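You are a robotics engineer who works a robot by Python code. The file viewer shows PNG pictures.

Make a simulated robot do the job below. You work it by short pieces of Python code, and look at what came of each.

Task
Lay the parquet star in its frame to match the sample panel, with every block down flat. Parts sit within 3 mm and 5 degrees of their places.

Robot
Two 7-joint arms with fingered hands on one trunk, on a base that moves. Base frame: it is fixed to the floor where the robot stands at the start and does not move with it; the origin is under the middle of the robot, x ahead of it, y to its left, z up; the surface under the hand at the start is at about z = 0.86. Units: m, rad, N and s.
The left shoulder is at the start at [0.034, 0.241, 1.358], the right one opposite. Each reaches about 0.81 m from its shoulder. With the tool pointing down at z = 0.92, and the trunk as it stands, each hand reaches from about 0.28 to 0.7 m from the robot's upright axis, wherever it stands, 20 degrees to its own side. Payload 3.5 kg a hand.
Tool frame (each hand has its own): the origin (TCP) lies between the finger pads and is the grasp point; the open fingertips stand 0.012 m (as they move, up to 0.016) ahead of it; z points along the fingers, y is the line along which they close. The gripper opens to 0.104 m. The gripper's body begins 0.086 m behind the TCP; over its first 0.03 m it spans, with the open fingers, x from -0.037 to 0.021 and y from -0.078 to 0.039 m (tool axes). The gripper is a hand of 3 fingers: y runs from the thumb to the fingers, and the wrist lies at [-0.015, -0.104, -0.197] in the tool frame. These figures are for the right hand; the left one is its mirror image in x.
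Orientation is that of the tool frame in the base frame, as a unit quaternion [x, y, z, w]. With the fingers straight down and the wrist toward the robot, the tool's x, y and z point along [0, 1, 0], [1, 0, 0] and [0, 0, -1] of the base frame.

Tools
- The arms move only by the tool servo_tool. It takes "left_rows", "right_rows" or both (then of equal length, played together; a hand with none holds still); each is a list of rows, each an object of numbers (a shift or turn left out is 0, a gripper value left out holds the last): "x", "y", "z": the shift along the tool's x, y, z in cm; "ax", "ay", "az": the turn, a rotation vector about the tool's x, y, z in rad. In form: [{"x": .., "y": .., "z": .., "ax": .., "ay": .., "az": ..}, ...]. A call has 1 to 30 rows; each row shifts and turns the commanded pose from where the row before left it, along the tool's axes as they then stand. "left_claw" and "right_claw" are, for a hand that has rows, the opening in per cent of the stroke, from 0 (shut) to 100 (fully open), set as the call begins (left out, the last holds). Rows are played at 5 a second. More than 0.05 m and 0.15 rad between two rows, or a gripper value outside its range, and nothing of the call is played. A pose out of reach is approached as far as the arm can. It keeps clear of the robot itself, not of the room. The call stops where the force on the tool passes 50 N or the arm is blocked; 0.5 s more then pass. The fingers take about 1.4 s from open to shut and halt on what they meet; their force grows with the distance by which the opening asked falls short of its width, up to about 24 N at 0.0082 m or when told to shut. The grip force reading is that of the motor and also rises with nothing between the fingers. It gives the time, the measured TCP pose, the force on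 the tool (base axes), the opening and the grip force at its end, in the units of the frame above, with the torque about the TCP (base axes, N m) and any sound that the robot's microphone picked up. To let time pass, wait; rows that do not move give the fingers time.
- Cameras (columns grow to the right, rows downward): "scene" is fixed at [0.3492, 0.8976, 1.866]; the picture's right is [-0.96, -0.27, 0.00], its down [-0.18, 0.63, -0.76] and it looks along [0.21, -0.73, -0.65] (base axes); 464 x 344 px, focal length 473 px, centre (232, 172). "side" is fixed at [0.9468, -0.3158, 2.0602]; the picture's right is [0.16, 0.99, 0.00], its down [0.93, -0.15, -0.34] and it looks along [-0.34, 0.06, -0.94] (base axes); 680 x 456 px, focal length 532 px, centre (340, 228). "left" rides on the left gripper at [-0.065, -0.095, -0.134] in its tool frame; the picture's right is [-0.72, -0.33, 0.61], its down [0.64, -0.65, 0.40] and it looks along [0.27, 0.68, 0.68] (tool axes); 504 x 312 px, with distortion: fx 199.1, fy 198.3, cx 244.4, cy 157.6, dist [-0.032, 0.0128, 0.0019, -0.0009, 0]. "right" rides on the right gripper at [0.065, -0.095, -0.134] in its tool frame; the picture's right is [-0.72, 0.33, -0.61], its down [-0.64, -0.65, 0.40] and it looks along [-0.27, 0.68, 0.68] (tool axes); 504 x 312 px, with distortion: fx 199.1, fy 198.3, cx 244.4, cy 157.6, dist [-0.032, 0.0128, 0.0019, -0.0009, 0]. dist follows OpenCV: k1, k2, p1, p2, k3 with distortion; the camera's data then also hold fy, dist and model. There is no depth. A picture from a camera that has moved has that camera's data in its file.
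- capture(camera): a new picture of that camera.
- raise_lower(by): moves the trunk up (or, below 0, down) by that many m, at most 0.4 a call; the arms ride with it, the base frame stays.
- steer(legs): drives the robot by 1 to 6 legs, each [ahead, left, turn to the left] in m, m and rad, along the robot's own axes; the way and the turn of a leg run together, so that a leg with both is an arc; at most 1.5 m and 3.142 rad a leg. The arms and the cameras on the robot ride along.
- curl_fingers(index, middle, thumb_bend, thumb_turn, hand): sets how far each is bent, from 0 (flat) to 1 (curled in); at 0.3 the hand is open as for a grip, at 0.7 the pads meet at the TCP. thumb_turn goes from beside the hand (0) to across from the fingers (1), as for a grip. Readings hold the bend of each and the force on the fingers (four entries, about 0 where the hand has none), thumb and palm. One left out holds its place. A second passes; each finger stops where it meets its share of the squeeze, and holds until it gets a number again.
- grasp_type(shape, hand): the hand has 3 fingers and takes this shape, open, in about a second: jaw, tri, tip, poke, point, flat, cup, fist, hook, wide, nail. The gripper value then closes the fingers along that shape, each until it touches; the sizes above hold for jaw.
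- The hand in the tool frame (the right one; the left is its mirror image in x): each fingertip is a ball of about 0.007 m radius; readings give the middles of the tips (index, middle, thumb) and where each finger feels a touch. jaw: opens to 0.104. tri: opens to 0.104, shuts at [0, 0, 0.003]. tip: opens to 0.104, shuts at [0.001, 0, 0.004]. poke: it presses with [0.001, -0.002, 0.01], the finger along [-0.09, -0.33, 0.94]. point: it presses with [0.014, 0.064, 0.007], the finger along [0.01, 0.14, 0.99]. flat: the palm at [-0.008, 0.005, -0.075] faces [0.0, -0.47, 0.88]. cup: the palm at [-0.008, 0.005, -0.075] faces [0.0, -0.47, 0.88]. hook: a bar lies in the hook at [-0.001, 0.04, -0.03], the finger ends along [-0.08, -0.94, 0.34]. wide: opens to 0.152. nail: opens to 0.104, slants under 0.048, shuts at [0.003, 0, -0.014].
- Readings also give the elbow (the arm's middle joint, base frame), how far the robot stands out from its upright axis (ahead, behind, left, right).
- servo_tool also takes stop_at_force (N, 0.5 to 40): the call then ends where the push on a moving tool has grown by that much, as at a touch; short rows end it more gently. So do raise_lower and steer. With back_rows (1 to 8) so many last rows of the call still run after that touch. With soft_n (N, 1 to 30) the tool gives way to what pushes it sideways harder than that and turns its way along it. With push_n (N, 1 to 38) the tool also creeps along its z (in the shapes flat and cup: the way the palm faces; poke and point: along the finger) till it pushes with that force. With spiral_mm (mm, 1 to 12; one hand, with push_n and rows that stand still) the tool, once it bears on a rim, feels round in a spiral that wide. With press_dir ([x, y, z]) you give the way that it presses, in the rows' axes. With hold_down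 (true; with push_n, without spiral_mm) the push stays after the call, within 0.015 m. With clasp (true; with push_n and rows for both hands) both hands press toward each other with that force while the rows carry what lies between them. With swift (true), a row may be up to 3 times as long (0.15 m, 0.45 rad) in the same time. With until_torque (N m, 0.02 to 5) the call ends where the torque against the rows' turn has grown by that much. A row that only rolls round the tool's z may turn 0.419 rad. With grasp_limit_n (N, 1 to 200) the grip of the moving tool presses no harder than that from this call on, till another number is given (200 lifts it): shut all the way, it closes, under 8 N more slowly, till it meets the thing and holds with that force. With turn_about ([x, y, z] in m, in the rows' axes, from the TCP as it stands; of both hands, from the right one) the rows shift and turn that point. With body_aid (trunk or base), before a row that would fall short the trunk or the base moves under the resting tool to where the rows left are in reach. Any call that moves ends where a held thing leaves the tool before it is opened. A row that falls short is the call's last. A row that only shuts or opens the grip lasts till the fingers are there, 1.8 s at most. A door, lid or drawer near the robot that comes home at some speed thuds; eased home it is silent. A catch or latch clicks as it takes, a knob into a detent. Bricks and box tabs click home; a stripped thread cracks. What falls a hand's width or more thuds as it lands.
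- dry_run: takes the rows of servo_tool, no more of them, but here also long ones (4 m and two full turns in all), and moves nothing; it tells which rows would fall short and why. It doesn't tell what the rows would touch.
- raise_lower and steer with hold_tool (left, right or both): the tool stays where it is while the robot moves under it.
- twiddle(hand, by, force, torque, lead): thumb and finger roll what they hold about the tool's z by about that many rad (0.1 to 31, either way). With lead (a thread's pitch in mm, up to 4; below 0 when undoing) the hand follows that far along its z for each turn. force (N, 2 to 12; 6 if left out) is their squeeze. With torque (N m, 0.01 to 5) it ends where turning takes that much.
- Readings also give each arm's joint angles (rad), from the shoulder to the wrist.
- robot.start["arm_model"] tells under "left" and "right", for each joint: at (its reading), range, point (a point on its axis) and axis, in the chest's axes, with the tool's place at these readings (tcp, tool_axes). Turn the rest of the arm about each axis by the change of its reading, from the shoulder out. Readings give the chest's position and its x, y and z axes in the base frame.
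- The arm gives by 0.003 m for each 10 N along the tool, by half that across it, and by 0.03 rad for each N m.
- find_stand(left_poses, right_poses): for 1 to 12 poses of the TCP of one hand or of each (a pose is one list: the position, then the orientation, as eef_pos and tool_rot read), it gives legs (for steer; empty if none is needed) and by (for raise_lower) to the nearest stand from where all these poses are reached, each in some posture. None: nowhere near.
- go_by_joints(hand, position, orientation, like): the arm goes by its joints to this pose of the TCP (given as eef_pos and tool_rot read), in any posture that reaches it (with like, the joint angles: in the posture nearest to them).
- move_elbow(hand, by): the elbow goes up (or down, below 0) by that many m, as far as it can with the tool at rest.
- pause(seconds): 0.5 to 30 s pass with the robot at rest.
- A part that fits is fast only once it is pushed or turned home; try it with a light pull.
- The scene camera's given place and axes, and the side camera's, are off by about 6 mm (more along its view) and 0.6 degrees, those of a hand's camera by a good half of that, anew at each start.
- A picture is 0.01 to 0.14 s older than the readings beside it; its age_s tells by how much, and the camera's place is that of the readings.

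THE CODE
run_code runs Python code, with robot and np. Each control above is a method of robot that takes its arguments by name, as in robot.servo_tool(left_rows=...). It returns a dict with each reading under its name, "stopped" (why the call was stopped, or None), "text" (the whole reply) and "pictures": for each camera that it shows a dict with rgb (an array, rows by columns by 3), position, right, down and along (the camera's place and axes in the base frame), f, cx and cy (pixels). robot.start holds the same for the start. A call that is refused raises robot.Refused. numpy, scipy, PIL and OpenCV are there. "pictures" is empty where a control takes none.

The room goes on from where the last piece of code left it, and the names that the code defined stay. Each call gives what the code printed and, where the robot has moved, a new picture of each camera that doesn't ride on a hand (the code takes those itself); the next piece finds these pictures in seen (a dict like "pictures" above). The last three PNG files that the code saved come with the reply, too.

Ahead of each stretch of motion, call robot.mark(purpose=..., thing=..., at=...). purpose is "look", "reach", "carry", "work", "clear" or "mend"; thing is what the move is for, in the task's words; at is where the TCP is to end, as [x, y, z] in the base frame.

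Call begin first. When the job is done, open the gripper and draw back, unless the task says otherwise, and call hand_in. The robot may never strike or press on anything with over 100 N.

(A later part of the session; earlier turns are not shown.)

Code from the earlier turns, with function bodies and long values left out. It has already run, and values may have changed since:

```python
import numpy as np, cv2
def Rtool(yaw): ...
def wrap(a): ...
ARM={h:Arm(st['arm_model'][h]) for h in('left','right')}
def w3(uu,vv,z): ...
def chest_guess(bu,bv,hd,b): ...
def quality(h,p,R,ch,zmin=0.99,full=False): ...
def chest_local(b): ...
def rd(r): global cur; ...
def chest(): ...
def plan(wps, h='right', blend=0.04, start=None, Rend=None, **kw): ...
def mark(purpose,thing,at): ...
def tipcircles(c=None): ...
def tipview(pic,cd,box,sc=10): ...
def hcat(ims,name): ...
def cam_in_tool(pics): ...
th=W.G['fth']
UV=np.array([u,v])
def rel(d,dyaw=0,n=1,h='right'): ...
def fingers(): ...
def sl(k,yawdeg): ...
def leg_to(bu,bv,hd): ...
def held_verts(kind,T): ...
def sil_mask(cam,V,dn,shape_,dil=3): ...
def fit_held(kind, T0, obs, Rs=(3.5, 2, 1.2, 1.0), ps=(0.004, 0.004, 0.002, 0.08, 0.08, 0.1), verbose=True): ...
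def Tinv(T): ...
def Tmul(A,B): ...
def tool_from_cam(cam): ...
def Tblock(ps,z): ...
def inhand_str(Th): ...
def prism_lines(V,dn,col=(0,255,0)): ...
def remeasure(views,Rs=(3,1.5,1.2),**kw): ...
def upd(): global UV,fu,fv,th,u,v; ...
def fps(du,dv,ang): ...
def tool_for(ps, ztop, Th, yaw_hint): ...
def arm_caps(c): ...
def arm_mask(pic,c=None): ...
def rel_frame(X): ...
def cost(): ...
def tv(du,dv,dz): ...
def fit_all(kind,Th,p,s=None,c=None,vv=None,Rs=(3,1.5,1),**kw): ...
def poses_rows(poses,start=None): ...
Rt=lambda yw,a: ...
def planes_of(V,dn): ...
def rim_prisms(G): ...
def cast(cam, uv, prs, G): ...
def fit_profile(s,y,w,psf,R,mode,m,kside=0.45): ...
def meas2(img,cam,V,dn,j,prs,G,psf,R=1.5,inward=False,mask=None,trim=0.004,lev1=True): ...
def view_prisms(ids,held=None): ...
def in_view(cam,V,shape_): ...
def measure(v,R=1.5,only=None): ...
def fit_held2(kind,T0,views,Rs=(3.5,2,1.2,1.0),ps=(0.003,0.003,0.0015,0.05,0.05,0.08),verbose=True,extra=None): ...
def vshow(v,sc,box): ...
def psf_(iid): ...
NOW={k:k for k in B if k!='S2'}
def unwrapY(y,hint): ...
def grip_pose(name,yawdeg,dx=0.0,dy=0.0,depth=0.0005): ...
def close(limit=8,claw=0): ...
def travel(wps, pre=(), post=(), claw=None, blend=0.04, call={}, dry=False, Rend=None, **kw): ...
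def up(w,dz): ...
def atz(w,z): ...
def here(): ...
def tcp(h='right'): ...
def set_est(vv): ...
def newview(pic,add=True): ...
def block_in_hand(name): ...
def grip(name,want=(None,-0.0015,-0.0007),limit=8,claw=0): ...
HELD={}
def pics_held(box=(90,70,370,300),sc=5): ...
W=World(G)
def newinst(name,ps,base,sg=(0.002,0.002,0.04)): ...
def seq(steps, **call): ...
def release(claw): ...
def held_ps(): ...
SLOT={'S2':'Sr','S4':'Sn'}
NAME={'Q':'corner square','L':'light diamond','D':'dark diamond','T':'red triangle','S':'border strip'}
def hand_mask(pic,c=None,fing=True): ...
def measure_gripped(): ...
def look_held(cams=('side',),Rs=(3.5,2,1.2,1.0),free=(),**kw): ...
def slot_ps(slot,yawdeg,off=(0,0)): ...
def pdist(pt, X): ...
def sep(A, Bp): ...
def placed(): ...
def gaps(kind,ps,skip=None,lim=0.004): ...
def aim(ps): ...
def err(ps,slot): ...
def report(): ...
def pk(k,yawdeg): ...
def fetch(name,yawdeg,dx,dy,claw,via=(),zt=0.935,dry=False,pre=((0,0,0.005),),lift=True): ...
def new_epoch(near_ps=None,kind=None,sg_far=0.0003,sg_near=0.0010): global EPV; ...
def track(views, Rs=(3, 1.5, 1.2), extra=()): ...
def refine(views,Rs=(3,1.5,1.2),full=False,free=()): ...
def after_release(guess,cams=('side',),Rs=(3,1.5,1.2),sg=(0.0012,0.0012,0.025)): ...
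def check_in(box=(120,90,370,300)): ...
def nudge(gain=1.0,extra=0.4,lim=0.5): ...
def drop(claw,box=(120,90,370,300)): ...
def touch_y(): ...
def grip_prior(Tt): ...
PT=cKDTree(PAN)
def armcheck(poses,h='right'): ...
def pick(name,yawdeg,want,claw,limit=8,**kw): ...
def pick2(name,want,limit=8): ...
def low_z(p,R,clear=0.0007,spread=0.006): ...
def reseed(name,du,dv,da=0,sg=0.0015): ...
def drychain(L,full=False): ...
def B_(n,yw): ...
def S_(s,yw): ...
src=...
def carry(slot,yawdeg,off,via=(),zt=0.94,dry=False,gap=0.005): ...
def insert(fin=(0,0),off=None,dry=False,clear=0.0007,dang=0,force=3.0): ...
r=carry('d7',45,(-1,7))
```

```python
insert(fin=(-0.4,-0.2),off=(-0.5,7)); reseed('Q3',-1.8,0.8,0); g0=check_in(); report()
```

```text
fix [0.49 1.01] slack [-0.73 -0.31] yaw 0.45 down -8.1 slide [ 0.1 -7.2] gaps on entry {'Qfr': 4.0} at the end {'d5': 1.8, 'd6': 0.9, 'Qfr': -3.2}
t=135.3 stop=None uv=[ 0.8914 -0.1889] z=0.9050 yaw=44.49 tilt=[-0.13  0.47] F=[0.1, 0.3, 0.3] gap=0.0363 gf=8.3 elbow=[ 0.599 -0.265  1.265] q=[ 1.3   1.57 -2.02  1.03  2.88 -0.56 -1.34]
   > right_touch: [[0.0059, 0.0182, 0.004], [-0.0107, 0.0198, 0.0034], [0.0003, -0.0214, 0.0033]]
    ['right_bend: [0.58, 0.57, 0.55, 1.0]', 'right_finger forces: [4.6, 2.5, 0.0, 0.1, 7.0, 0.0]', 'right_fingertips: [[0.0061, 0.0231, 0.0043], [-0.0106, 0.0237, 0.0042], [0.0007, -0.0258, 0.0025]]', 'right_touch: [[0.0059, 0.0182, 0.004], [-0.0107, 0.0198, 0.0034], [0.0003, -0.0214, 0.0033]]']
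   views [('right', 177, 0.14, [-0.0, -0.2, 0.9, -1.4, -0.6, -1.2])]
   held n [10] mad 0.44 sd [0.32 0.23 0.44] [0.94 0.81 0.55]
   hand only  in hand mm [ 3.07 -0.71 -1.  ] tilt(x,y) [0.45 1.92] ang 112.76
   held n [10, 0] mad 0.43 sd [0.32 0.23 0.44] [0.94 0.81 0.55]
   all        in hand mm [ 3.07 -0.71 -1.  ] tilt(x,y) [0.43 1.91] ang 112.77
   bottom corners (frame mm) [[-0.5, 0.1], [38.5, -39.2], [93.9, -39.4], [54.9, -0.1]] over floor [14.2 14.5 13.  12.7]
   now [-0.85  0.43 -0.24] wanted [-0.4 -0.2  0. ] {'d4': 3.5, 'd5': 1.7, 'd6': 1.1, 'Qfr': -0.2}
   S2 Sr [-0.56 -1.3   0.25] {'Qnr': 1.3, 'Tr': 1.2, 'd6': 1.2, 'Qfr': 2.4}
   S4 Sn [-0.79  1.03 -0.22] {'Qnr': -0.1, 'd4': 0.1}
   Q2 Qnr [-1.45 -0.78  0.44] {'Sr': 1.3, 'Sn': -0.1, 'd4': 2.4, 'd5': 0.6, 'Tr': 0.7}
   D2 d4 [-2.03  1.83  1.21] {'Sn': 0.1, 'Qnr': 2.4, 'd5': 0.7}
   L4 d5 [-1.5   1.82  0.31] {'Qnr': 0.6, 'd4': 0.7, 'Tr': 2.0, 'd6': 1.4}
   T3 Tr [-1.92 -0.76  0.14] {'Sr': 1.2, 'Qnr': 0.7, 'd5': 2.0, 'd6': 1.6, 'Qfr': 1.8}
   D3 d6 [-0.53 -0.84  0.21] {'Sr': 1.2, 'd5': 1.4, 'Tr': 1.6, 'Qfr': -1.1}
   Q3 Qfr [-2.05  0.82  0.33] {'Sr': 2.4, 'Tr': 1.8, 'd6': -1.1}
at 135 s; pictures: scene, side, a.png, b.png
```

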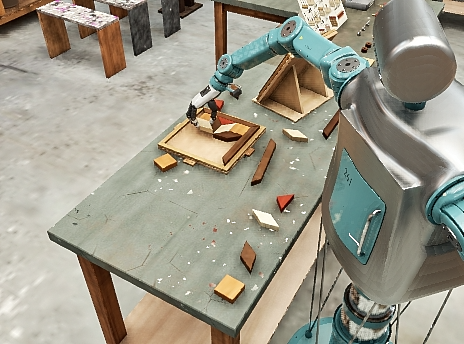

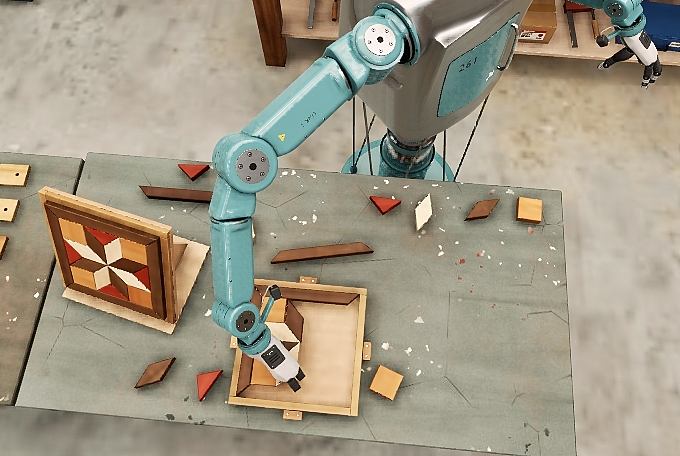

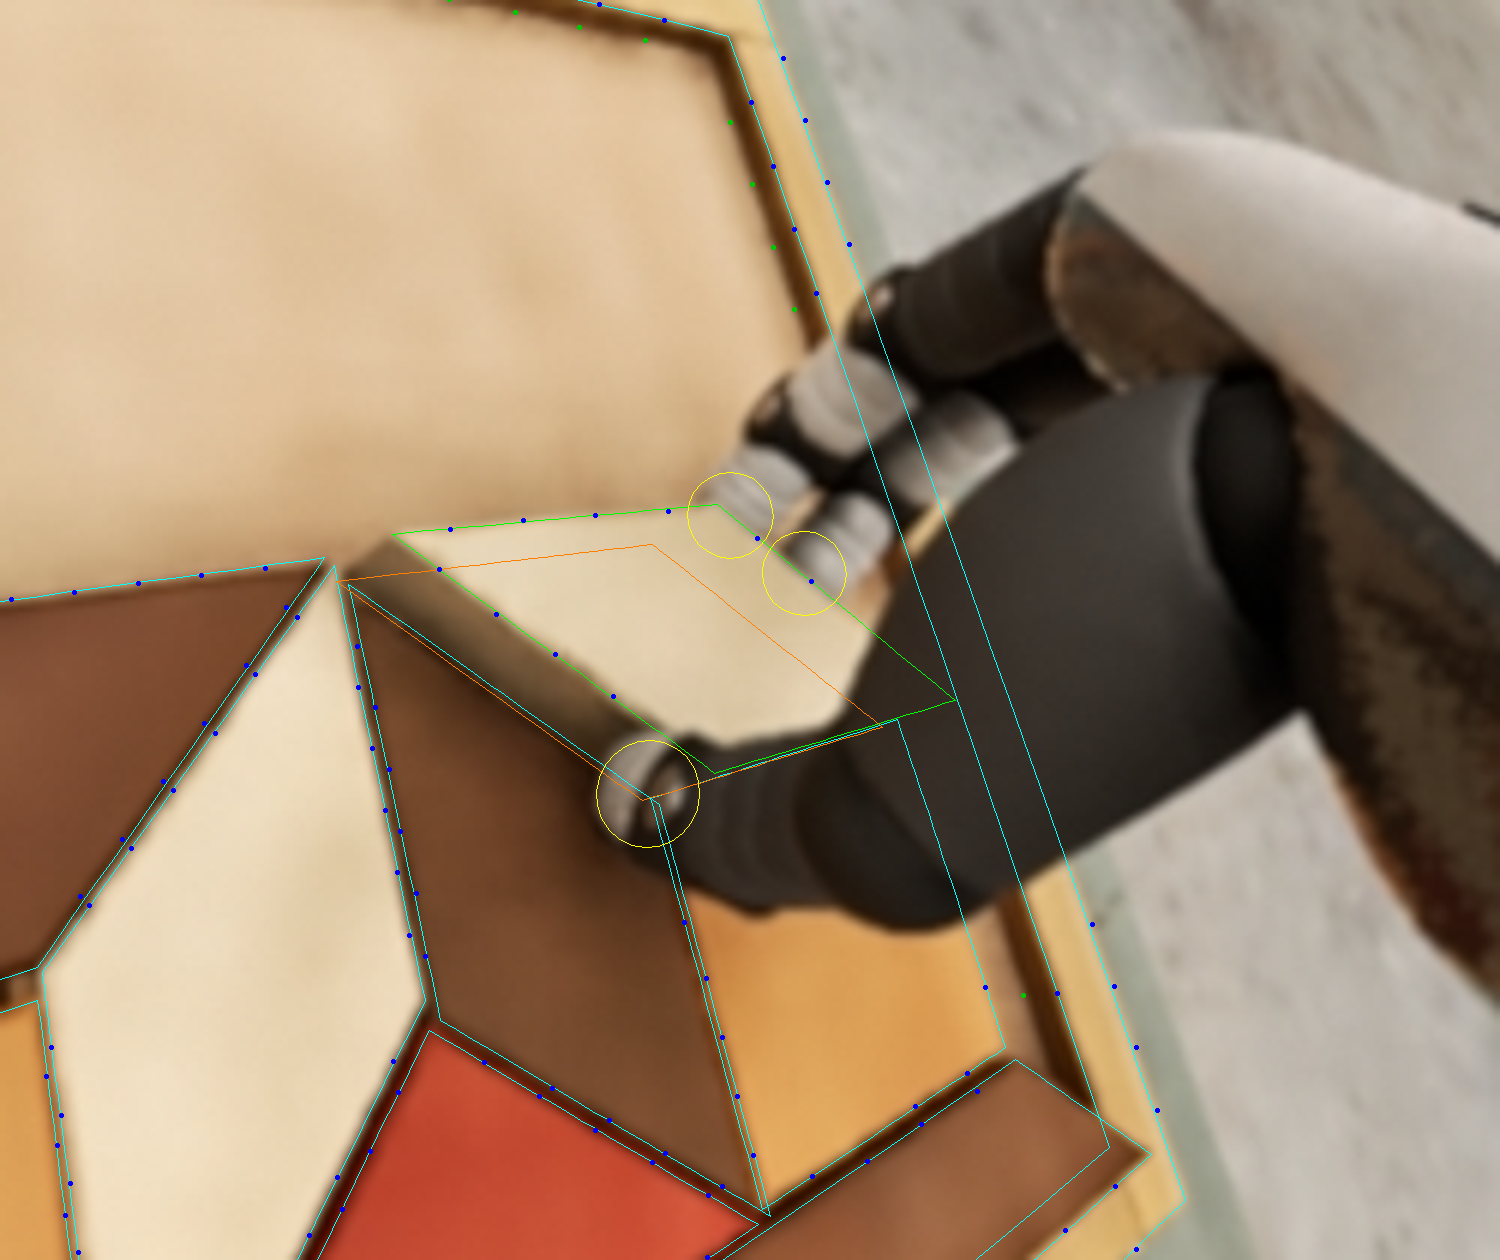

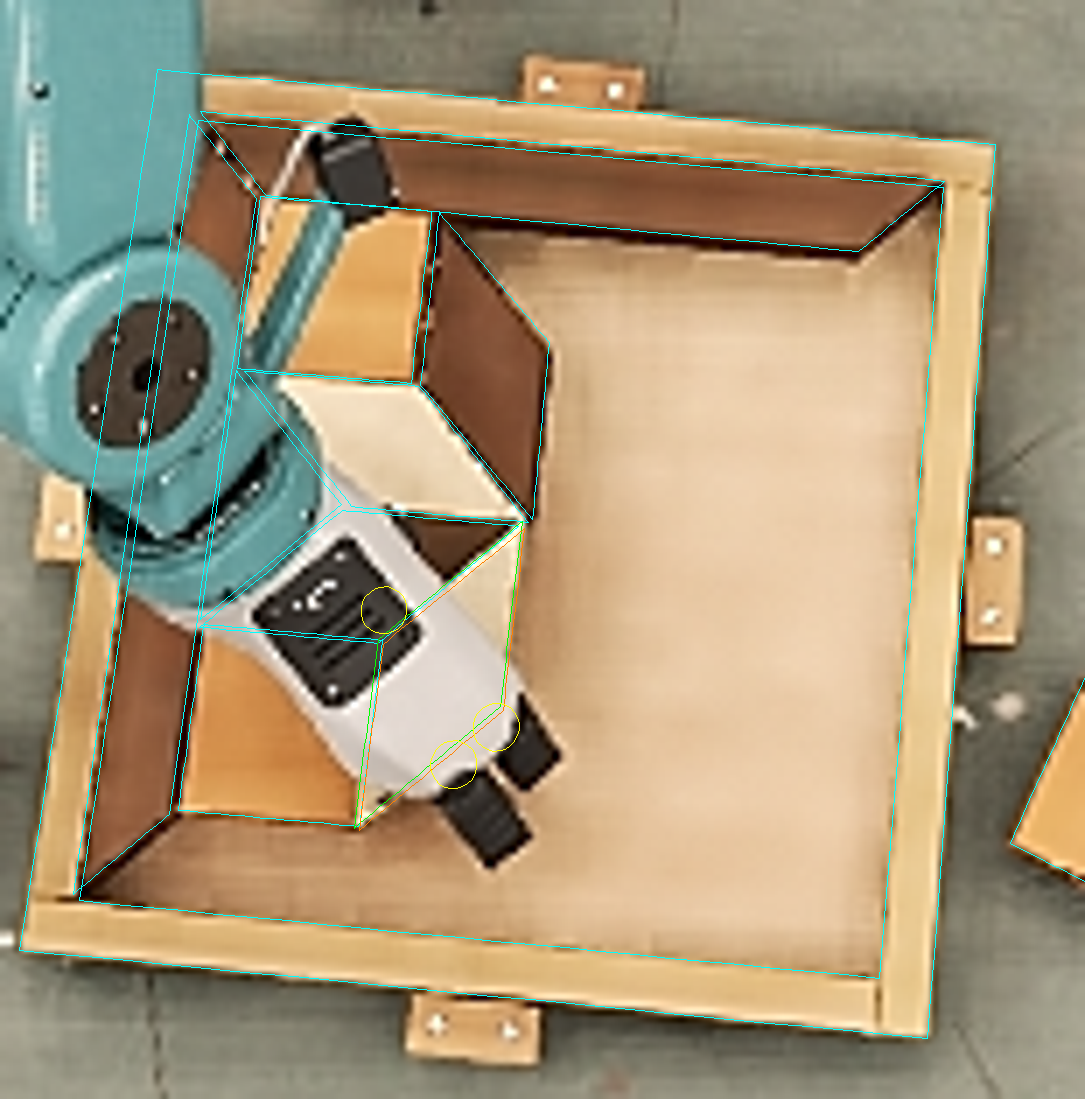

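```python
k=drop(45)
print(); fetch('T1',4,0.0025,0.005,53,dry=True)
```

```text
t=136.5 stop=None uv=[ 0.8913 -0.1888] z=0.9050 yaw=44.49 tilt=[-0.07  0.57] F=[-1.0, -0.2, -0.8] gap=0.0456 gf=0.1 elbow=[ 0.599 -0.265  1.265] q=[ 1.3   1.57 -2.02  1.03  2.88 -0.56 -1.34]
    ['right_bend: [0.52, 0.52, 0.53, 1.0]', 'right_finger forces: [0.0, 0.0, 0.1, 0.0, 0.0, 0.0]', 'right_fingertips: [[0.0058, 0.0299, 0.0038], [-0.011, 0.0296, 0.0042], [0.0, -0.0306, 0.0032]]']
   views [('right', 188, 0.17, [-0.1, 0.4, 0.2, -1.1, -0.2, -1.6]), ('side', 140, 0.11, '')]
   laid L3 [-0.96  0.09 -0.13] drop shift [-0.11 -0.34  0.11] sd [0.17 0.16 0.24]
   S2 Sr [-0.57 -1.34  0.28] {'Qnr': 1.6, 'Tr': 1.3, 'd6': 1.2, 'Qfr': 1.1}
   S4 Sn [-0.81  1.03 -0.2 ] {'Qnr': -0.1, 'd4': 0.1}
   Q2 Qnr [-1.54 -0.71  0.31] {'Sr': 1.6, 'Sn': -0.1, 'd4': 2.2, 'd5': 0.6, 'Tr': 0.8}
   D2 d4 [-2.16  1.84  1.31] {'Sn': 0.1, 'Qnr': 2.2, 'd5': 0.7}
   L4 d5 [-1.54  1.9   0.25] {'Qnr': 0.6, 'd4': 0.7, 'Tr': 2.1, 'd6': 1.4, 'd7': 1.6}
   T3 Tr [-1.95 -0.67  0.17] {'Sr': 1.3, 'Qnr': 0.8, 'd5': 2.1, 'd6': 1.6, 'Qfr': 1.3}
   D3 d6 [-0.54 -0.8   0.15] {'Sr': 1.2, 'd5': 1.4, 'Tr': 1.6, 'Qfr': -1.0, 'd7': 0.7}
   Q3 Qfr [-1.76 -0.17 -0.37] {'Sr': 1.1, 'Tr': 1.3, 'd6': -1.0, 'd7': 0.7}
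   L3 d7 [-0.96  0.09 -0.13] {'d5': 1.6, 'd6': 0.7, 'Qfr': 0.7}

NOT MOVED: 18 every row is in reach elbow min z 1.264 panel 0.007 ik err 0.0771 elbow end [ 0.34 -0.37  1.31]
at 137 s; pictures: scene, side, a.png, b.png
```

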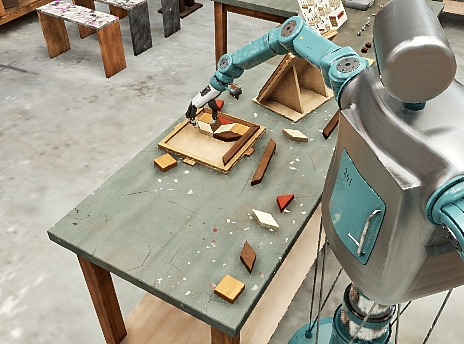

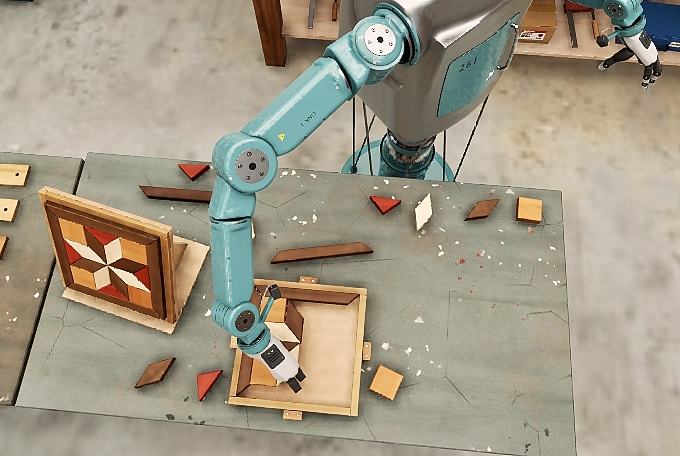

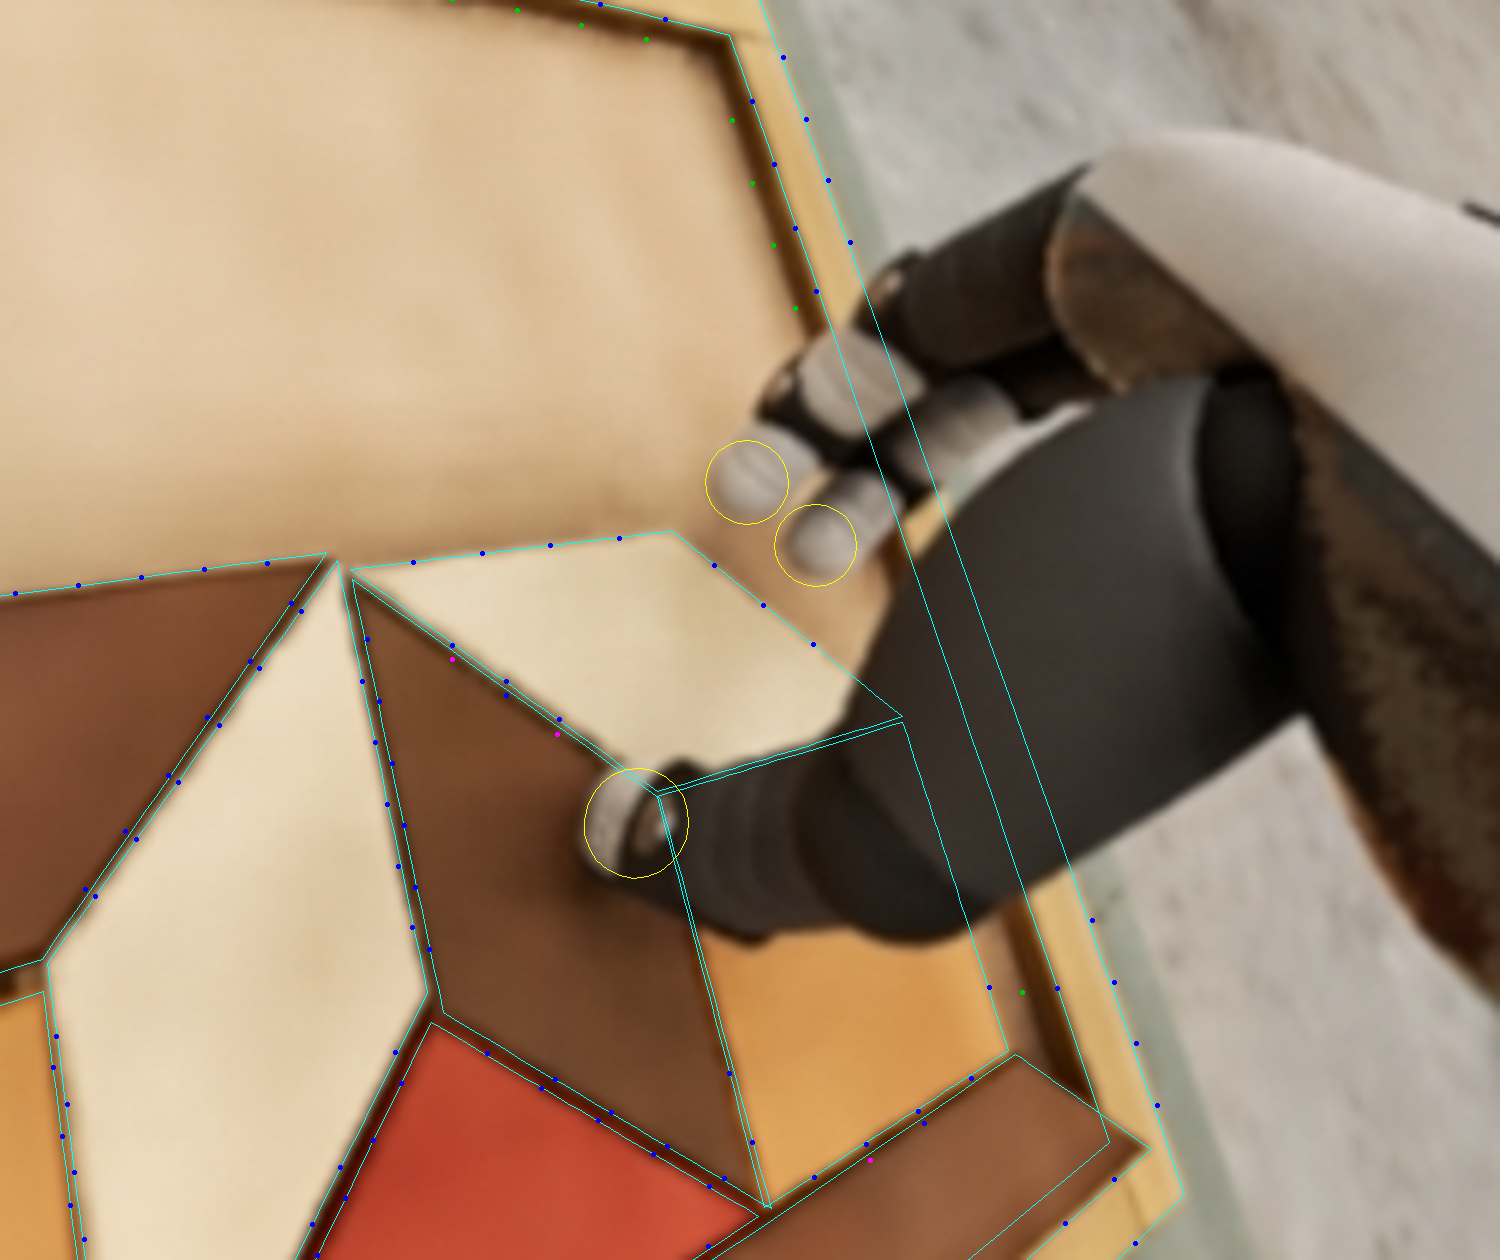

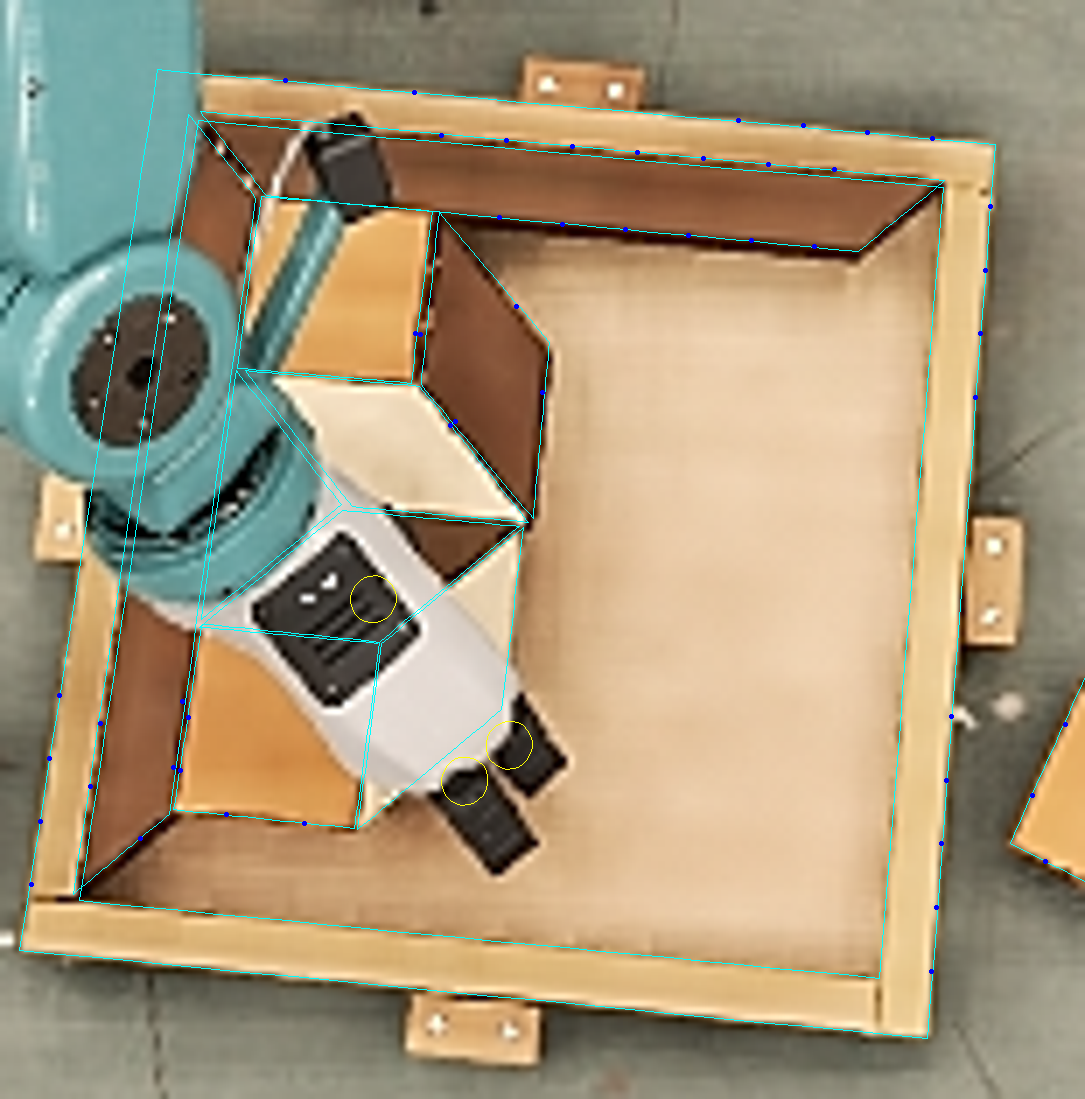

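```python
V_=lambda uu,vv,yw,z=0.935: np.r_[w3(uu,vv,z),th+np.radians(yw)]
for via in [(0.56,-0.27,20),(0.55,-0.32,15),(0.6,-0.25,25)]:
    fetch('T1',4,0.0025,0.005,53,dry=True,via=[V_(*via)])
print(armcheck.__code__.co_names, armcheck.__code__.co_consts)
drychain([('v',0.56,-0.27,20),B_('T1',4),('v',0.56,-0.3,0),S_('Tn',0),B_('L2',63),S_('d3',45),('v',0.68,0.2,15),B_('Q1',-4),('v',0.68,0.2,0),S_('Qnl',0),('v',0.68,0.2,0),B_('D1',13),('v',0.68,0.2,0),S_('d2',0)])
print(ARM['right'].rg)
```

```text
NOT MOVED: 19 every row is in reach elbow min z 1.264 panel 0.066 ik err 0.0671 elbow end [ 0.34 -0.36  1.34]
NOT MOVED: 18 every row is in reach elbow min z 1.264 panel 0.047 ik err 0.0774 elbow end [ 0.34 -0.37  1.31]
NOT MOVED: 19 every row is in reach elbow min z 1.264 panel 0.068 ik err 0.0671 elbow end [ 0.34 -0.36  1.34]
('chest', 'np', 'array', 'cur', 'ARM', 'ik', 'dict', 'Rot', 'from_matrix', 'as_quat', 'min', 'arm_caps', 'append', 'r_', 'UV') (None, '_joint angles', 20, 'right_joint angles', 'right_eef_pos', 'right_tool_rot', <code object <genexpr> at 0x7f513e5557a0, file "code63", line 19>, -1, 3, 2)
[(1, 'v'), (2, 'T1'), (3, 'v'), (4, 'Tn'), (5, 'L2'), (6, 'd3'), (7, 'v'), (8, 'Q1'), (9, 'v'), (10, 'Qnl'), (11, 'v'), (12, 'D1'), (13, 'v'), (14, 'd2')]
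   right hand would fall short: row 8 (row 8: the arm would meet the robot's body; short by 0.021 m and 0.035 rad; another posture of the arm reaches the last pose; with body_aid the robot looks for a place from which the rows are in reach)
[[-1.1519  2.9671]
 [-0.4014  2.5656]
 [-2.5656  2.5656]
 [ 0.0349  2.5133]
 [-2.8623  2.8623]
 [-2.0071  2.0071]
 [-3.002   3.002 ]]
at 137 s; pictures: scene, side
```

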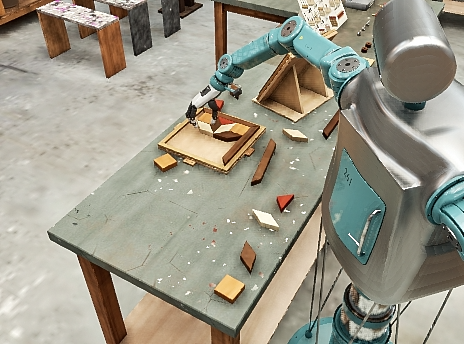

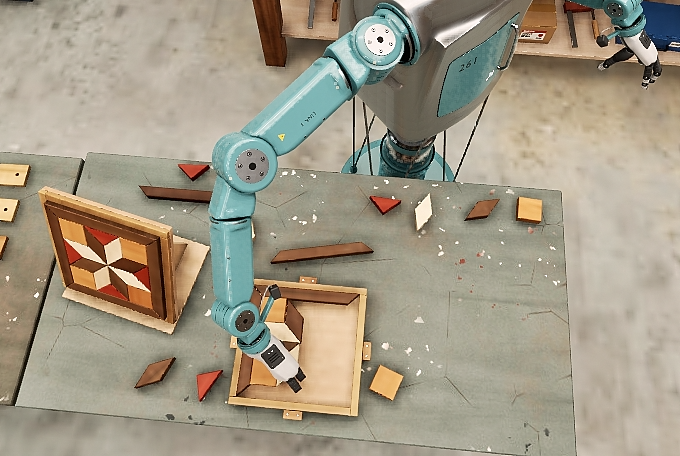

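```python
for via in [[(0.74,-0.2,5),(0.55,-0.28,-5)],[(0.76,-0.19,0),(0.55,-0.28,-15)],[(0.7,-0.18,10),(0.53,-0.28,0)]]:
    fetch('T1',4,0.0025,0.005,53,dry=True,via=[V_(*x) for x in via])
    g=grip_pose('T1',4); _,ps,S=plan([atz(here(),0.935)]+[V_(*x) for x in via]+[atz(g,0.935),g]); ch=chest(); q=np.array(cur['right_joint angles']); 
    for p,R in ps[::2]:
        q,e,P=ARM['right'].ik(p,R,q,ch,40); print('    ',(UV@p[:2]).round(2),q.round(2),round(e,3),np.r_[UV@P[3][:2],P[3][2]].round(2))
```

```text
NOT MOVED: 20 every row is in reach elbow min z 1.264 panel 0.085 ik err 0.0818 elbow end [ 0.35 -0.36  1.37]
     [ 0.89 -0.19] [ 1.34  1.63 -1.97  1.09  2.71 -0.56 -1.21] 0.0 [ 0.59 -0.27  1.27]
     [ 0.84 -0.19] [ 1.06  1.86 -1.74  1.54  2.2  -0.24 -0.52] 0.0 [ 0.55 -0.31  1.31]
     [ 0.78 -0.2 ] [ 0.03  2.04 -1.23  1.9   2.37  0.34 -0.15] 0.0 [ 0.58 -0.25  1.39]
     [ 0.7  -0.22] [-0.05  2.11 -1.37  2.18  2.52  0.67 -0.14] 0.0 [ 0.58 -0.24  1.41]
     [ 0.62 -0.25] [-0.01  2.08 -1.68  2.31  2.35  0.92 -0.05] 0.0 [ 0.57 -0.26  1.41]
     [ 0.54 -0.3 ] [-0.01  1.97 -2.01  2.3   2.13  1.19  0.07] 0.0 [ 0.57 -0.27  1.38]
     [ 0.5  -0.37] [-0.03  1.78 -2.29  2.03  1.95  1.42  0.28] 0.0 [ 0.57 -0.29  1.33]
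     [ 0.46 -0.45] [-0.17  1.45 -2.51  1.68  2.07  1.76  0.52] 0.0 [ 0.56 -0.3   1.24]
     [ 0.44 -0.48] [-0.3   1.19 -2.52  1.38  2.28  1.81  0.66] 0.0 [ 0.52 -0.31  1.17]
NOT MOVED: 21 every row is in reach elbow min z 1.264 panel 0.087 ik err 0.0818 elbow end [ 0.35 -0.36  1.37]
     [ 0.89 -0.19] [ 1.34  1.63 -1.97  1.09  2.71 -0.56 -1.2 ] 0.0 [ 0.59 -0.27  1.27]
     [ 0.85 -0.19] [ 1.07  1.82 -1.73  1.5   2.18 -0.26 -0.49] 0.0 [ 0.55 -0.31  1.31]
     [ 0.8  -0.19] [-0.14  2.04 -1.07  1.82  2.33  0.31 -0.02] 0.0 [ 0.6  -0.24  1.39]
     [ 0.74 -0.2 ] [-0.32  2.15 -1.09  2.11  2.67  0.63 -0.05] 0.0 [ 0.61 -0.21  1.41]
     [ 0.66 -0.23] [-0.25  2.12 -1.35  2.3   2.58  0.88  0.01] 0.0 [ 0.6  -0.22  1.41]
     [ 0.58 -0.27] [-0.25  2.02 -1.63  2.39  2.42  1.15  0.1 ] 0.0 [ 0.6  -0.24  1.38]
     [ 0.52 -0.33] [-0.29  1.86 -1.92  2.23  2.15  1.36  0.26] 0.0 [ 0.59 -0.27  1.34]
     [ 0.48 -0.41] [-0.36  1.63 -2.13  1.89  2.01  1.59  0.43] 0.0 [ 0.57 -0.29  1.28]
     [ 0.45 -0.48] [-0.48  1.31 -2.25  1.46  2.13  1.77  0.6 ] 0.0 [ 0.53 -0.31  1.21]
     [ 0.44 -0.48] [-0.47  1.23 -2.23  1.35  2.18  1.71  0.61] 0.0 [ 0.51 -0.32  1.19]
NOT MOVED: 19 every row is in reach elbow min z 1.264 panel 0.086 ik err 0.0818 elbow end [ 0.35 -0.36  1.37]
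     [ 0.89 -0.19] [ 1.33  1.62 -1.97  1.08  2.72 -0.56 -1.22] 0.0 [ 0.59 -0.27  1.27]
     [ 0.82 -0.19] [ 1.01  1.88 -1.72  1.62  2.19 -0.2  -0.51] 0.0 [ 0.54 -0.31  1.32]
     [ 0.74 -0.18] [ 0.06  2.07 -1.29  2.05  2.42  0.44 -0.26] 0.0 [ 0.58 -0.25  1.4 ]
     [ 0.66 -0.2 ] [ 0.05  2.1  -1.5   2.29  2.45  0.75 -0.25] 0.0 [ 0.57 -0.25  1.41]
     [ 0.59 -0.25] [ 0.07  2.06 -1.83  2.35  2.23  0.98 -0.13] 0.0 [ 0.56 -0.27  1.4 ]
     [ 0.52 -0.3 ] [ 0.07  1.94 -2.15  2.28  2.03  1.24  0.02] 0.0 [ 0.57 -0.28  1.37]
     [ 0.49 -0.37] [ 0.07  1.76 -2.42  2.01  1.91  1.46  0.25] 0.0 [ 0.57 -0.29  1.32]
     [ 0.46 -0.45] [-0.19  1.43 -2.51  1.66  2.07  1.79  0.52] 0.0 [ 0.55 -0.3   1.23]
     [ 0.44 -0.48] [-0.3   1.19 -2.5   1.38  2.28  1.8   0.66] 0.0 [ 0.52 -0.31  1.17]
at 137 s; pictures: scene, side
```

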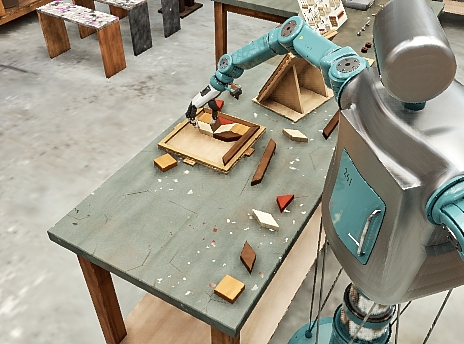

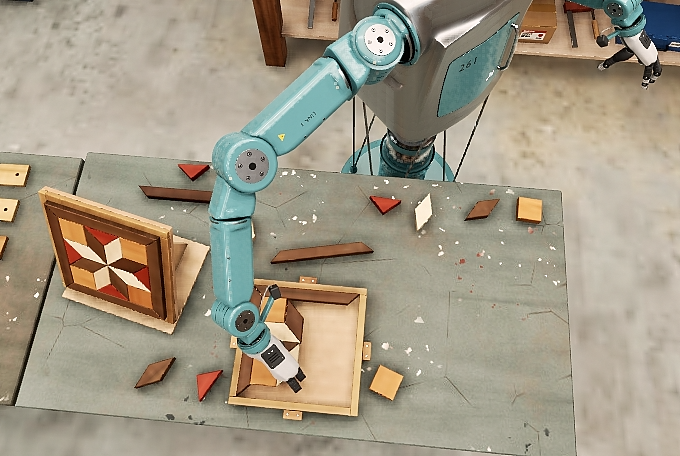

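```python
drychain([('v',0.7,0.15,20),B_('D1',13),('v',0.68,0.15,-30),S_('d0',-90),B_('L1',-127),S_('d1',-45),('v',0.68,0.2,-60),B_('Q1',-94),('v',0.68,0.2,-90),S_('Qfl',-90)])
drychain([('v',0.7,0.15,20),B_('D1',13),('v',0.68,0.15,-30),S_('d0',-90),B_('L1',-127),S_('d1',-45),('v',0.68,0.2,-20),B_('Q1',-4),('v',0.68,0.2,0),S_('Qfl',0)])
drychain([('v',0.7,0.15,-60),B_('D1',-167),('v',0.68,0.15,-120),S_('d0',-90),B_('L1',-127),S_('d1',-45),B_('T2',-184),S_('Tf',0)])
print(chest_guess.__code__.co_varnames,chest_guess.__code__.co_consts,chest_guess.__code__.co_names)
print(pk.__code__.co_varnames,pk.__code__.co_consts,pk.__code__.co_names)
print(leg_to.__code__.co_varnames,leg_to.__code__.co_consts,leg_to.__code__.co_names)
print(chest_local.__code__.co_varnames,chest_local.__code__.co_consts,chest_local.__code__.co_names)
print(chest(), chest_guess(0.169,0.07,np.radians(45),0.07), chest_guess(0.169,0.07,np.radians(45),0.0))
```

```text
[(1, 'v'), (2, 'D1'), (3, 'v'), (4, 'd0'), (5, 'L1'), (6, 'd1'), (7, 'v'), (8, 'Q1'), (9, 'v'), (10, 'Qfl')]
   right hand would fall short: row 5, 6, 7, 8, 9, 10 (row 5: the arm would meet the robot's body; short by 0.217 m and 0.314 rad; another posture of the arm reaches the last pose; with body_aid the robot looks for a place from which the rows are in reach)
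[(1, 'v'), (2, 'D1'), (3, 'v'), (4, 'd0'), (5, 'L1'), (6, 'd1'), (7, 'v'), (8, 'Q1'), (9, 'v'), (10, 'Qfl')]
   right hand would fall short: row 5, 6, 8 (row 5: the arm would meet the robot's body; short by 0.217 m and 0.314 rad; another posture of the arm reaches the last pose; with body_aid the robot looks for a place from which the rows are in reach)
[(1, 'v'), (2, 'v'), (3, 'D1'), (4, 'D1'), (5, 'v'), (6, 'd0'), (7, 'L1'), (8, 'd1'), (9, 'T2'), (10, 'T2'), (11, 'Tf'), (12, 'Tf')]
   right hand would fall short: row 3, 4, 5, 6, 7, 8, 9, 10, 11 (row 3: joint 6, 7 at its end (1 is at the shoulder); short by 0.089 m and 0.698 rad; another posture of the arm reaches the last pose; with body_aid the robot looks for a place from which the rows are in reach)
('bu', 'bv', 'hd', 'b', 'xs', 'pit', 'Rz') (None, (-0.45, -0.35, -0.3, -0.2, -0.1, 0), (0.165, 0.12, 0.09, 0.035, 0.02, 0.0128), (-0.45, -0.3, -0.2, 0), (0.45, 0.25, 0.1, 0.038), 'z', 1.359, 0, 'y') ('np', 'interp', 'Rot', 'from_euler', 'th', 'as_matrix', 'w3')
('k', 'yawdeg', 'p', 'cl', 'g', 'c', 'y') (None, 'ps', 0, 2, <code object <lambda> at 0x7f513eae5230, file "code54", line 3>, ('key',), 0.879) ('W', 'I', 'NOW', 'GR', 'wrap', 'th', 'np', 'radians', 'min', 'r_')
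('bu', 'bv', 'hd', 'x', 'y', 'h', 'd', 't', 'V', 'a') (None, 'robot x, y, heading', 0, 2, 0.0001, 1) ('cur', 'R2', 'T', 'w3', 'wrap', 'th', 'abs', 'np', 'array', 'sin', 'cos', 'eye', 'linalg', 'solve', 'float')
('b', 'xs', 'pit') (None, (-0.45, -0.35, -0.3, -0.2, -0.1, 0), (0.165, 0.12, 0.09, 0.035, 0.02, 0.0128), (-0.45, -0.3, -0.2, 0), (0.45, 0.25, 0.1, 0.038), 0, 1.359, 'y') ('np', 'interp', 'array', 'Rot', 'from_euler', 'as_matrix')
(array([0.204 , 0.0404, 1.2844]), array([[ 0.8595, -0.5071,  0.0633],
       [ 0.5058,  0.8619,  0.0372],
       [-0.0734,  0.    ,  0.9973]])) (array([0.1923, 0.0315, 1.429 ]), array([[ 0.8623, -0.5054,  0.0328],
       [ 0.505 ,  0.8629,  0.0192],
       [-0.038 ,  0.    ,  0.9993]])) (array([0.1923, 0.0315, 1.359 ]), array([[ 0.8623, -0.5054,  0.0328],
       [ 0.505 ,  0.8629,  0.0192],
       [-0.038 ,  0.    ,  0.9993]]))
at 137 s; pictures: scene, side
```

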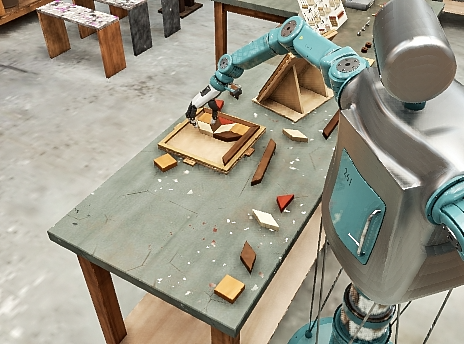

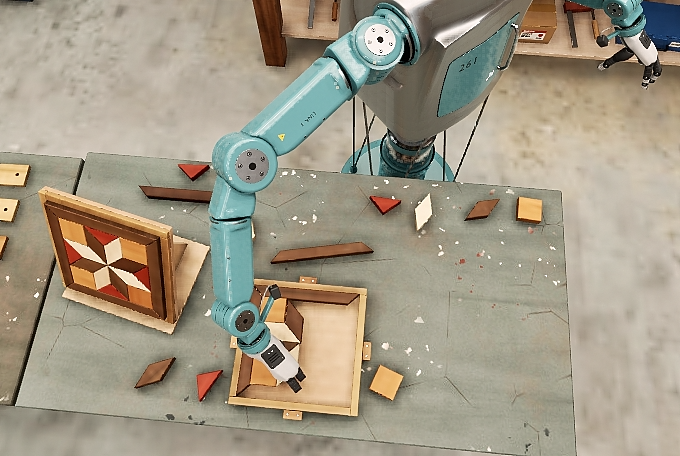

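```python
PK={'D1':[13.5,-166.5],'L1':[53,-127],'Q1':[-4,86,-94,176],'T2':[-4,176],'Q4':[-21,69,-111,159],'T1':[4,-176],'L2':[63,-117],'D4':[21,-159],'T4':[-118,62],'S1':[0,180],'S3':[12,-168]}
PL={'d0':[90,-90],'d1':[-45,135],'Tf':[180,0],'Qfl':[0,90,-90,180],'Tn':[0,180],'d3':[45,-135],'d2':[0,180],'Qnl':[0,90,-90,180],'Tl':[-90,90],'Sl':[-90,90],'Sf':[180,0]}
def rate(ch,full=False):
    for n,ys in PK.items():
        b=B_(n,0); o=[quality('right',w3(b[1],b[2],0.88),Rtool(th+np.radians(y)),ch,full=True) for y in ys]
        print(n,' | '.join('%d: %.2f'%(y,x[0])+(' %s'%x[1].round(1) if full and x[0]>0 else '') for y,x in zip(ys,o)))
    for n,ys in PL.items():
        b=S_(n,0); o=[quality('right',w3(b[1],b[2],0.905),Rtool(th+np.radians(y)),ch,full=True) for y in ys]
        print('  ',n,' | '.join('%d: %.2f'%(y,x[0])+(' %s'%x[1].round(1) if full and x[0]>0 else '') for y,x in zip(ys,o)))
rate(chest(),True)
print([ (n,np.degrees(wrap(W.I[NOW[n]]['ps'][2]-th)).round(1)) for n in PK])
```

```text
D1 13: 0.29 [ 1.4  0.3 -2.2  2.1  0.7 -1.7  2.7] | -166: 0.78 [ 1.3  0.5 -1.7  1.6  1.9 -1.2 -1.7]
L1 53: -1.00 | -127: 0.55 [ 1.4  0.8 -2.   2.   1.7 -1.4 -2.1]
Q1 -4: 0.34 [ 1.5 -0.1 -2.1  1.6  1.1 -1.6  2.7] | 86: 0.61 [ 1.3  0.5 -1.9  1.9  0.5 -0.8  1.2] | -94: 0.14 [ 1.3 -0.2 -1.8  0.7  1.6 -1.9 -2.9] | 176: 0.68 [ 1.2  0.3 -1.5  1.2  1.9 -1.2 -1.5]
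T2 -4: -1.00 | 176: 0.31 [ 1.2  1.4 -1.9  2.2  1.7 -1.  -1.7]
Q4 -21: 0.91 [ 1.2  1.1 -1.6  1.3  0.7 -1.1  1.8] | 69: 0.32 [ 0.6  0.9 -0.2  0.9  1.5 -1.  -1. ] | -111: -1.00 | 159: -1.00
T1 4: 0.45 [-0.6  0.1  2.   1.4  1.2 -1.5 -1.3] | -176: 0.28 [ 0.3  0.6  2.3  1.4 -1.2 -1.7  1.4]
L2 63: 0.40 [-0.7  0.3  1.3  1.5  1.5 -1.6 -1.5] | -117: 0.55 [ 1.   0.2  2.   2.  -1.3 -1.   0.7]
D4 21: -1.00 | -159: -1.00
T4 -118: -1.00 | 62: -1.00
S1 0: 0.53 [-0.6  1.4 -1.9  1.4 -1.1 -1.5 -2.5] | 180: 0.29 [ 0.4  0.8  2.3  1.2 -1.4 -1.7  1.6]
S3 12: 0.18 [-0.9  0.2  0.7  2.3  0.5 -0.9  0.3] | -168: 0.45 [-0.7  1.4  0.2  1.8  1.7 -1.6 -2.5]
   d0 90: -1.00 | -90: 0.47 [ 0.9  0.3  1.   1.  -1.2 -1.5  1.3]
   d1 -45: 0.75 [ 0.9  1.5 -1.4  1.6  0.8 -1.3  2. ] | 135: -1.00
   Tf 180: -1.00 | 0: 0.88 [-0.3  1.1  0.3  1.3  0.8 -0.8  0.6]
   Qfl 0: 1.07 [ 0.6  1.5 -1.1  1.4  0.8 -0.6  1.2] | 90: -1.00 | -90: 0.25 [ 0.8  0.5  0.3  0.8 -0.5 -1.8  1.7] | 180: -1.00
   Tn 0: 0.50 [-0.6  0.6  0.8  2.   0.5 -1.1  0.5] | 180: 0.40 [ 1.5  0.5  2.1  1.  -2.1 -1.6  2.5]
   d3 45: 0.64 [-0.5  0.7  0.8  1.6  1.2 -1.1 -0.6] | -135: 0.62 [ 1.4  0.2  1.9  1.1 -2.2 -1.4  1.9]
   d2 0: 0.67 [-0.3  1.9 -0.6  1.8  0.3 -0.5  2.2] | 180: -1.00
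   Qnl 0: 0.47 [-0.5  0.7  0.6  2.   0.4 -1.2  0.8] | 90: 0.73 [-0.4  1.   0.5  1.4  1.7 -1.3 -1.3] | -90: 0.34 [ 1.7 -0.1  2.2  1.7 -2.4 -0.6  1.4] | 180: 0.36 [ 1.5  0.4  2.1  1.  -2.1 -1.6  2.6]
   Tl -90: 0.44 [ 1.5  0.   2.1  1.3 -2.4 -0.8  1.5] | 90: 0.49 [ 0.1  1.1  0.2  1.   1.7 -1.4 -1.4]
   Sl -90: 0.40 [ 1.6 -0.   2.1  1.3 -2.4 -0.9  1.6] | 90: 0.55 [ 0.2  1.   0.1  1.1  1.6 -1.3 -1.4]
   Sf 180: -1.00 | 0: 0.61 [ 0.   1.   0.2  1.1  0.8 -0.9  0.4]
[('D1', np.float64(-54.0)), ('L1', np.float64(-14.4)), ('Q1', np.float64(-94.3)), ('T2', np.float64(-4.1)), ('Q4', np.float64(-110.9)), ('T1', np.float64(4.3)), ('L2', np.float64(175.7)), ('D4', np.float64(133.9)), ('T4', np.float64(-118.1)), ('S1', np.float64(0.1)), ('S3', np.float64(-168.1))]
at 137 s; pictures: none, as the robot has not moved
```

```python
PK2={'L1':[53],'T2':[-4],'Q4':[-21,69],'T1':[4],'L2':[63],'D4':[-114],'T4':[-118,62],'S1':[0],'S3':[12]}
PL2={'d1':[-45],'Tn':[0],'d3':[45],'d2':[45,-135],'Qnl':[0,90],'Tl':[-90,90],'Tf':[0],'Sl':[-90,90],'Sf':[0]}
def row(ch):
    o=[]
    for n,ys in PK2.items():
        b=B_(n,0); o+=[quality('right',w3(b[1],b[2],0.88),Rtool(th+np.radians(y)),ch) for y in ys]
    for n,ys in PL2.items():
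        b=S_(n,0); o+=[quality('right',w3(b[1],b[2],0.905),Rtool(th+np.radians(y)),ch) for y in ys]
    return np.array(o)
hdr=['%s/%d'%(n,y) for D in(PK2,PL2) for n,ys in D.items() for y in ys]; print(' '*22,' '.join('%7s'%h for h in hdr))
for st in [(0.18,-0.17,55,-0.27),(0.18,-0.17,55,-0.07),(0.17,-0.17,45,-0.07),(0.17,-0.2,30,-0.07),(0.17,-0.2,30,-0.3),(0.17,-0.2,30,-0.37),(0.17,-0.1,45,-0.3),(0.17,-0.1,45,-0.37),(0.17,-0.1,20,-0.07),(0.17,-0.1,0,-0.07),(0.17,-0.1,20,-0.4),(0.17,-0.1,30,-0.35)]:
    print('%-22s'%str(st).replace(' ',''),' '.join('%7.2f'%x for x in row(chest_guess(st[0],st[1],np.radians(st[2]),st[3]))))
P=np.c_[PT[:,:2]@UV.T,PT[:,2]]
for z0,z1 in[(0.86,0.9),(0.9,0.95),(0.95,1.0),(1.0,1.05),(1.05,1.1),(1.1,1.2)]:
    q=P[(P[:,2]>=z0)&(P[:,2]<z1)]; 
    if len(q): h=cv2.convexHull((q[:,:2]*1000).astype(np.int32)); print(z0,cv2.approxPolyDP(h,6,True)[:,0].tolist())
```

```text
L1/53   T2/-4  Q4/-21   Q4/69    T1/4   L2/63 D4/-114 T4/-118   T4/62    S1/0   S3/12  d1/-45    Tn/0   d3/45   d2/45 d2/-135   Qnl/0  Qnl/90  Tl/-90   Tl/90    Tf/0  Sl/-90   Sl/90    Sf/0
(0.18,-0.17,55,-0.27)    -1.00   -1.00    0.47    0.63   -0.10    0.01    0.35    0.37    0.56   -0.09   -1.00    0.45   -1.00    0.26    0.38    0.32    0.12    0.51    0.21    0.73    0.64    0.21    0.72    0.78
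(0.18,-0.17,55,-0.07)     0.46    0.08    0.23    0.19    0.11    0.28   -1.00   -1.00    0.05    0.05    0.11    0.55    0.39    0.61    0.74    0.08    0.53    0.88    0.32    0.81    1.03    0.15    0.75    0.89
(0.17,-0.17,45,-0.07)     0.62    0.19   -1.00   -1.00    0.17    0.30   -1.00   -1.00   -1.00    0.13    0.23    0.61    0.55    0.77    0.92   -1.00    0.70    1.08   -1.00    0.44    0.79   -1.00    0.37    0.52
(0.17,-0.2,30,-0.07)      0.50    0.31   -1.00   -1.00    0.02    0.35   -1.00   -1.00   -1.00    0.07    0.50   -1.00    0.77    1.07    0.74   -1.00    0.78    0.47   -1.00   -1.00    0.16   -1.00   -1.00   -1.00
(0.17,-0.2,30,-0.3)       0.38    0.09    0.02    0.13   -1.00   -1.00    0.07   -1.00    0.52   -1.00   -1.00    0.39    0.36    0.55    0.65   -1.00    0.52    0.66    0.05    0.65    0.65   -1.00    0.64    0.65
(0.17,-0.2,30,-0.37)      0.02   -0.25    0.32    0.44   -1.00   -1.00    0.32    0.14    0.49   -1.00   -1.00    0.32    0.29    0.46    0.45   -0.08    0.38    0.45    0.04    0.54    0.53    0.00    0.53    0.54
(0.17,-0.1,45,-0.3)      -1.00   -1.00    0.47    0.56    0.01    0.07    0.11    0.20    0.26    0.08   -1.00    0.44    0.04    0.34    0.44    0.28    0.13    0.57    0.21    0.66    0.70    0.15    0.65    0.75
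(0.17,-0.1,45,-0.37)     -1.00   -1.00    0.38    0.55    0.00    0.02    0.19    0.35    0.27   -0.03   -1.00    0.35    0.04    0.33    0.41    0.22    0.10    0.48    0.17    0.50    0.57    0.13    0.52    0.58
(0.17,-0.1,20,-0.07)      0.63    0.30   -1.00   -1.00    0.22    0.53   -1.00   -1.00   -1.00    0.28    0.44   -1.00    0.86    0.95    0.64   -1.00    0.82    0.37   -1.00   -1.00    0.07   -1.00   -1.00   -1.00
(0.17,-0.1,0,-0.07)       0.30    0.28   -1.00   -1.00    0.25    0.80   -1.00   -1.00   -1.00    0.38    0.75   -1.00    0.66    0.17   -1.00   -1.00    0.36   -1.00   -1.00   -1.00   -1.00   -1.00   -1.00   -1.00
(0.17,-0.1,20,-0.4)      -0.37   -0.68    0.49    0.49    0.10    0.08    0.04   -1.00    0.32    0.11   -1.00    0.30    0.29    0.49    0.42   -0.05    0.33    0.37    0.08    0.43    0.40    0.07    0.48    0.44
(0.17,-0.1,30,-0.35)     -0.10   -0.43    0.48    0.52    0.04    0.07    0.13    0.13    0.36    0.15   -1.00    0.26    0.15    0.40    0.52    0.11    0.27    0.61    0.12    0.51    0.55    0.12    0.50    0.50
Traceback (most recent call last):
  File "code102", line 13, in <module>
    P=np.c_[PT[:,:2]@UV.T,PT[:,2]]
            ~~^^^^^^
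TypeError: 'scipy.spatial._ckdtree.cKDTree' object is not subscriptable
at 137 s; pictures: none, as the robot has not moved
```

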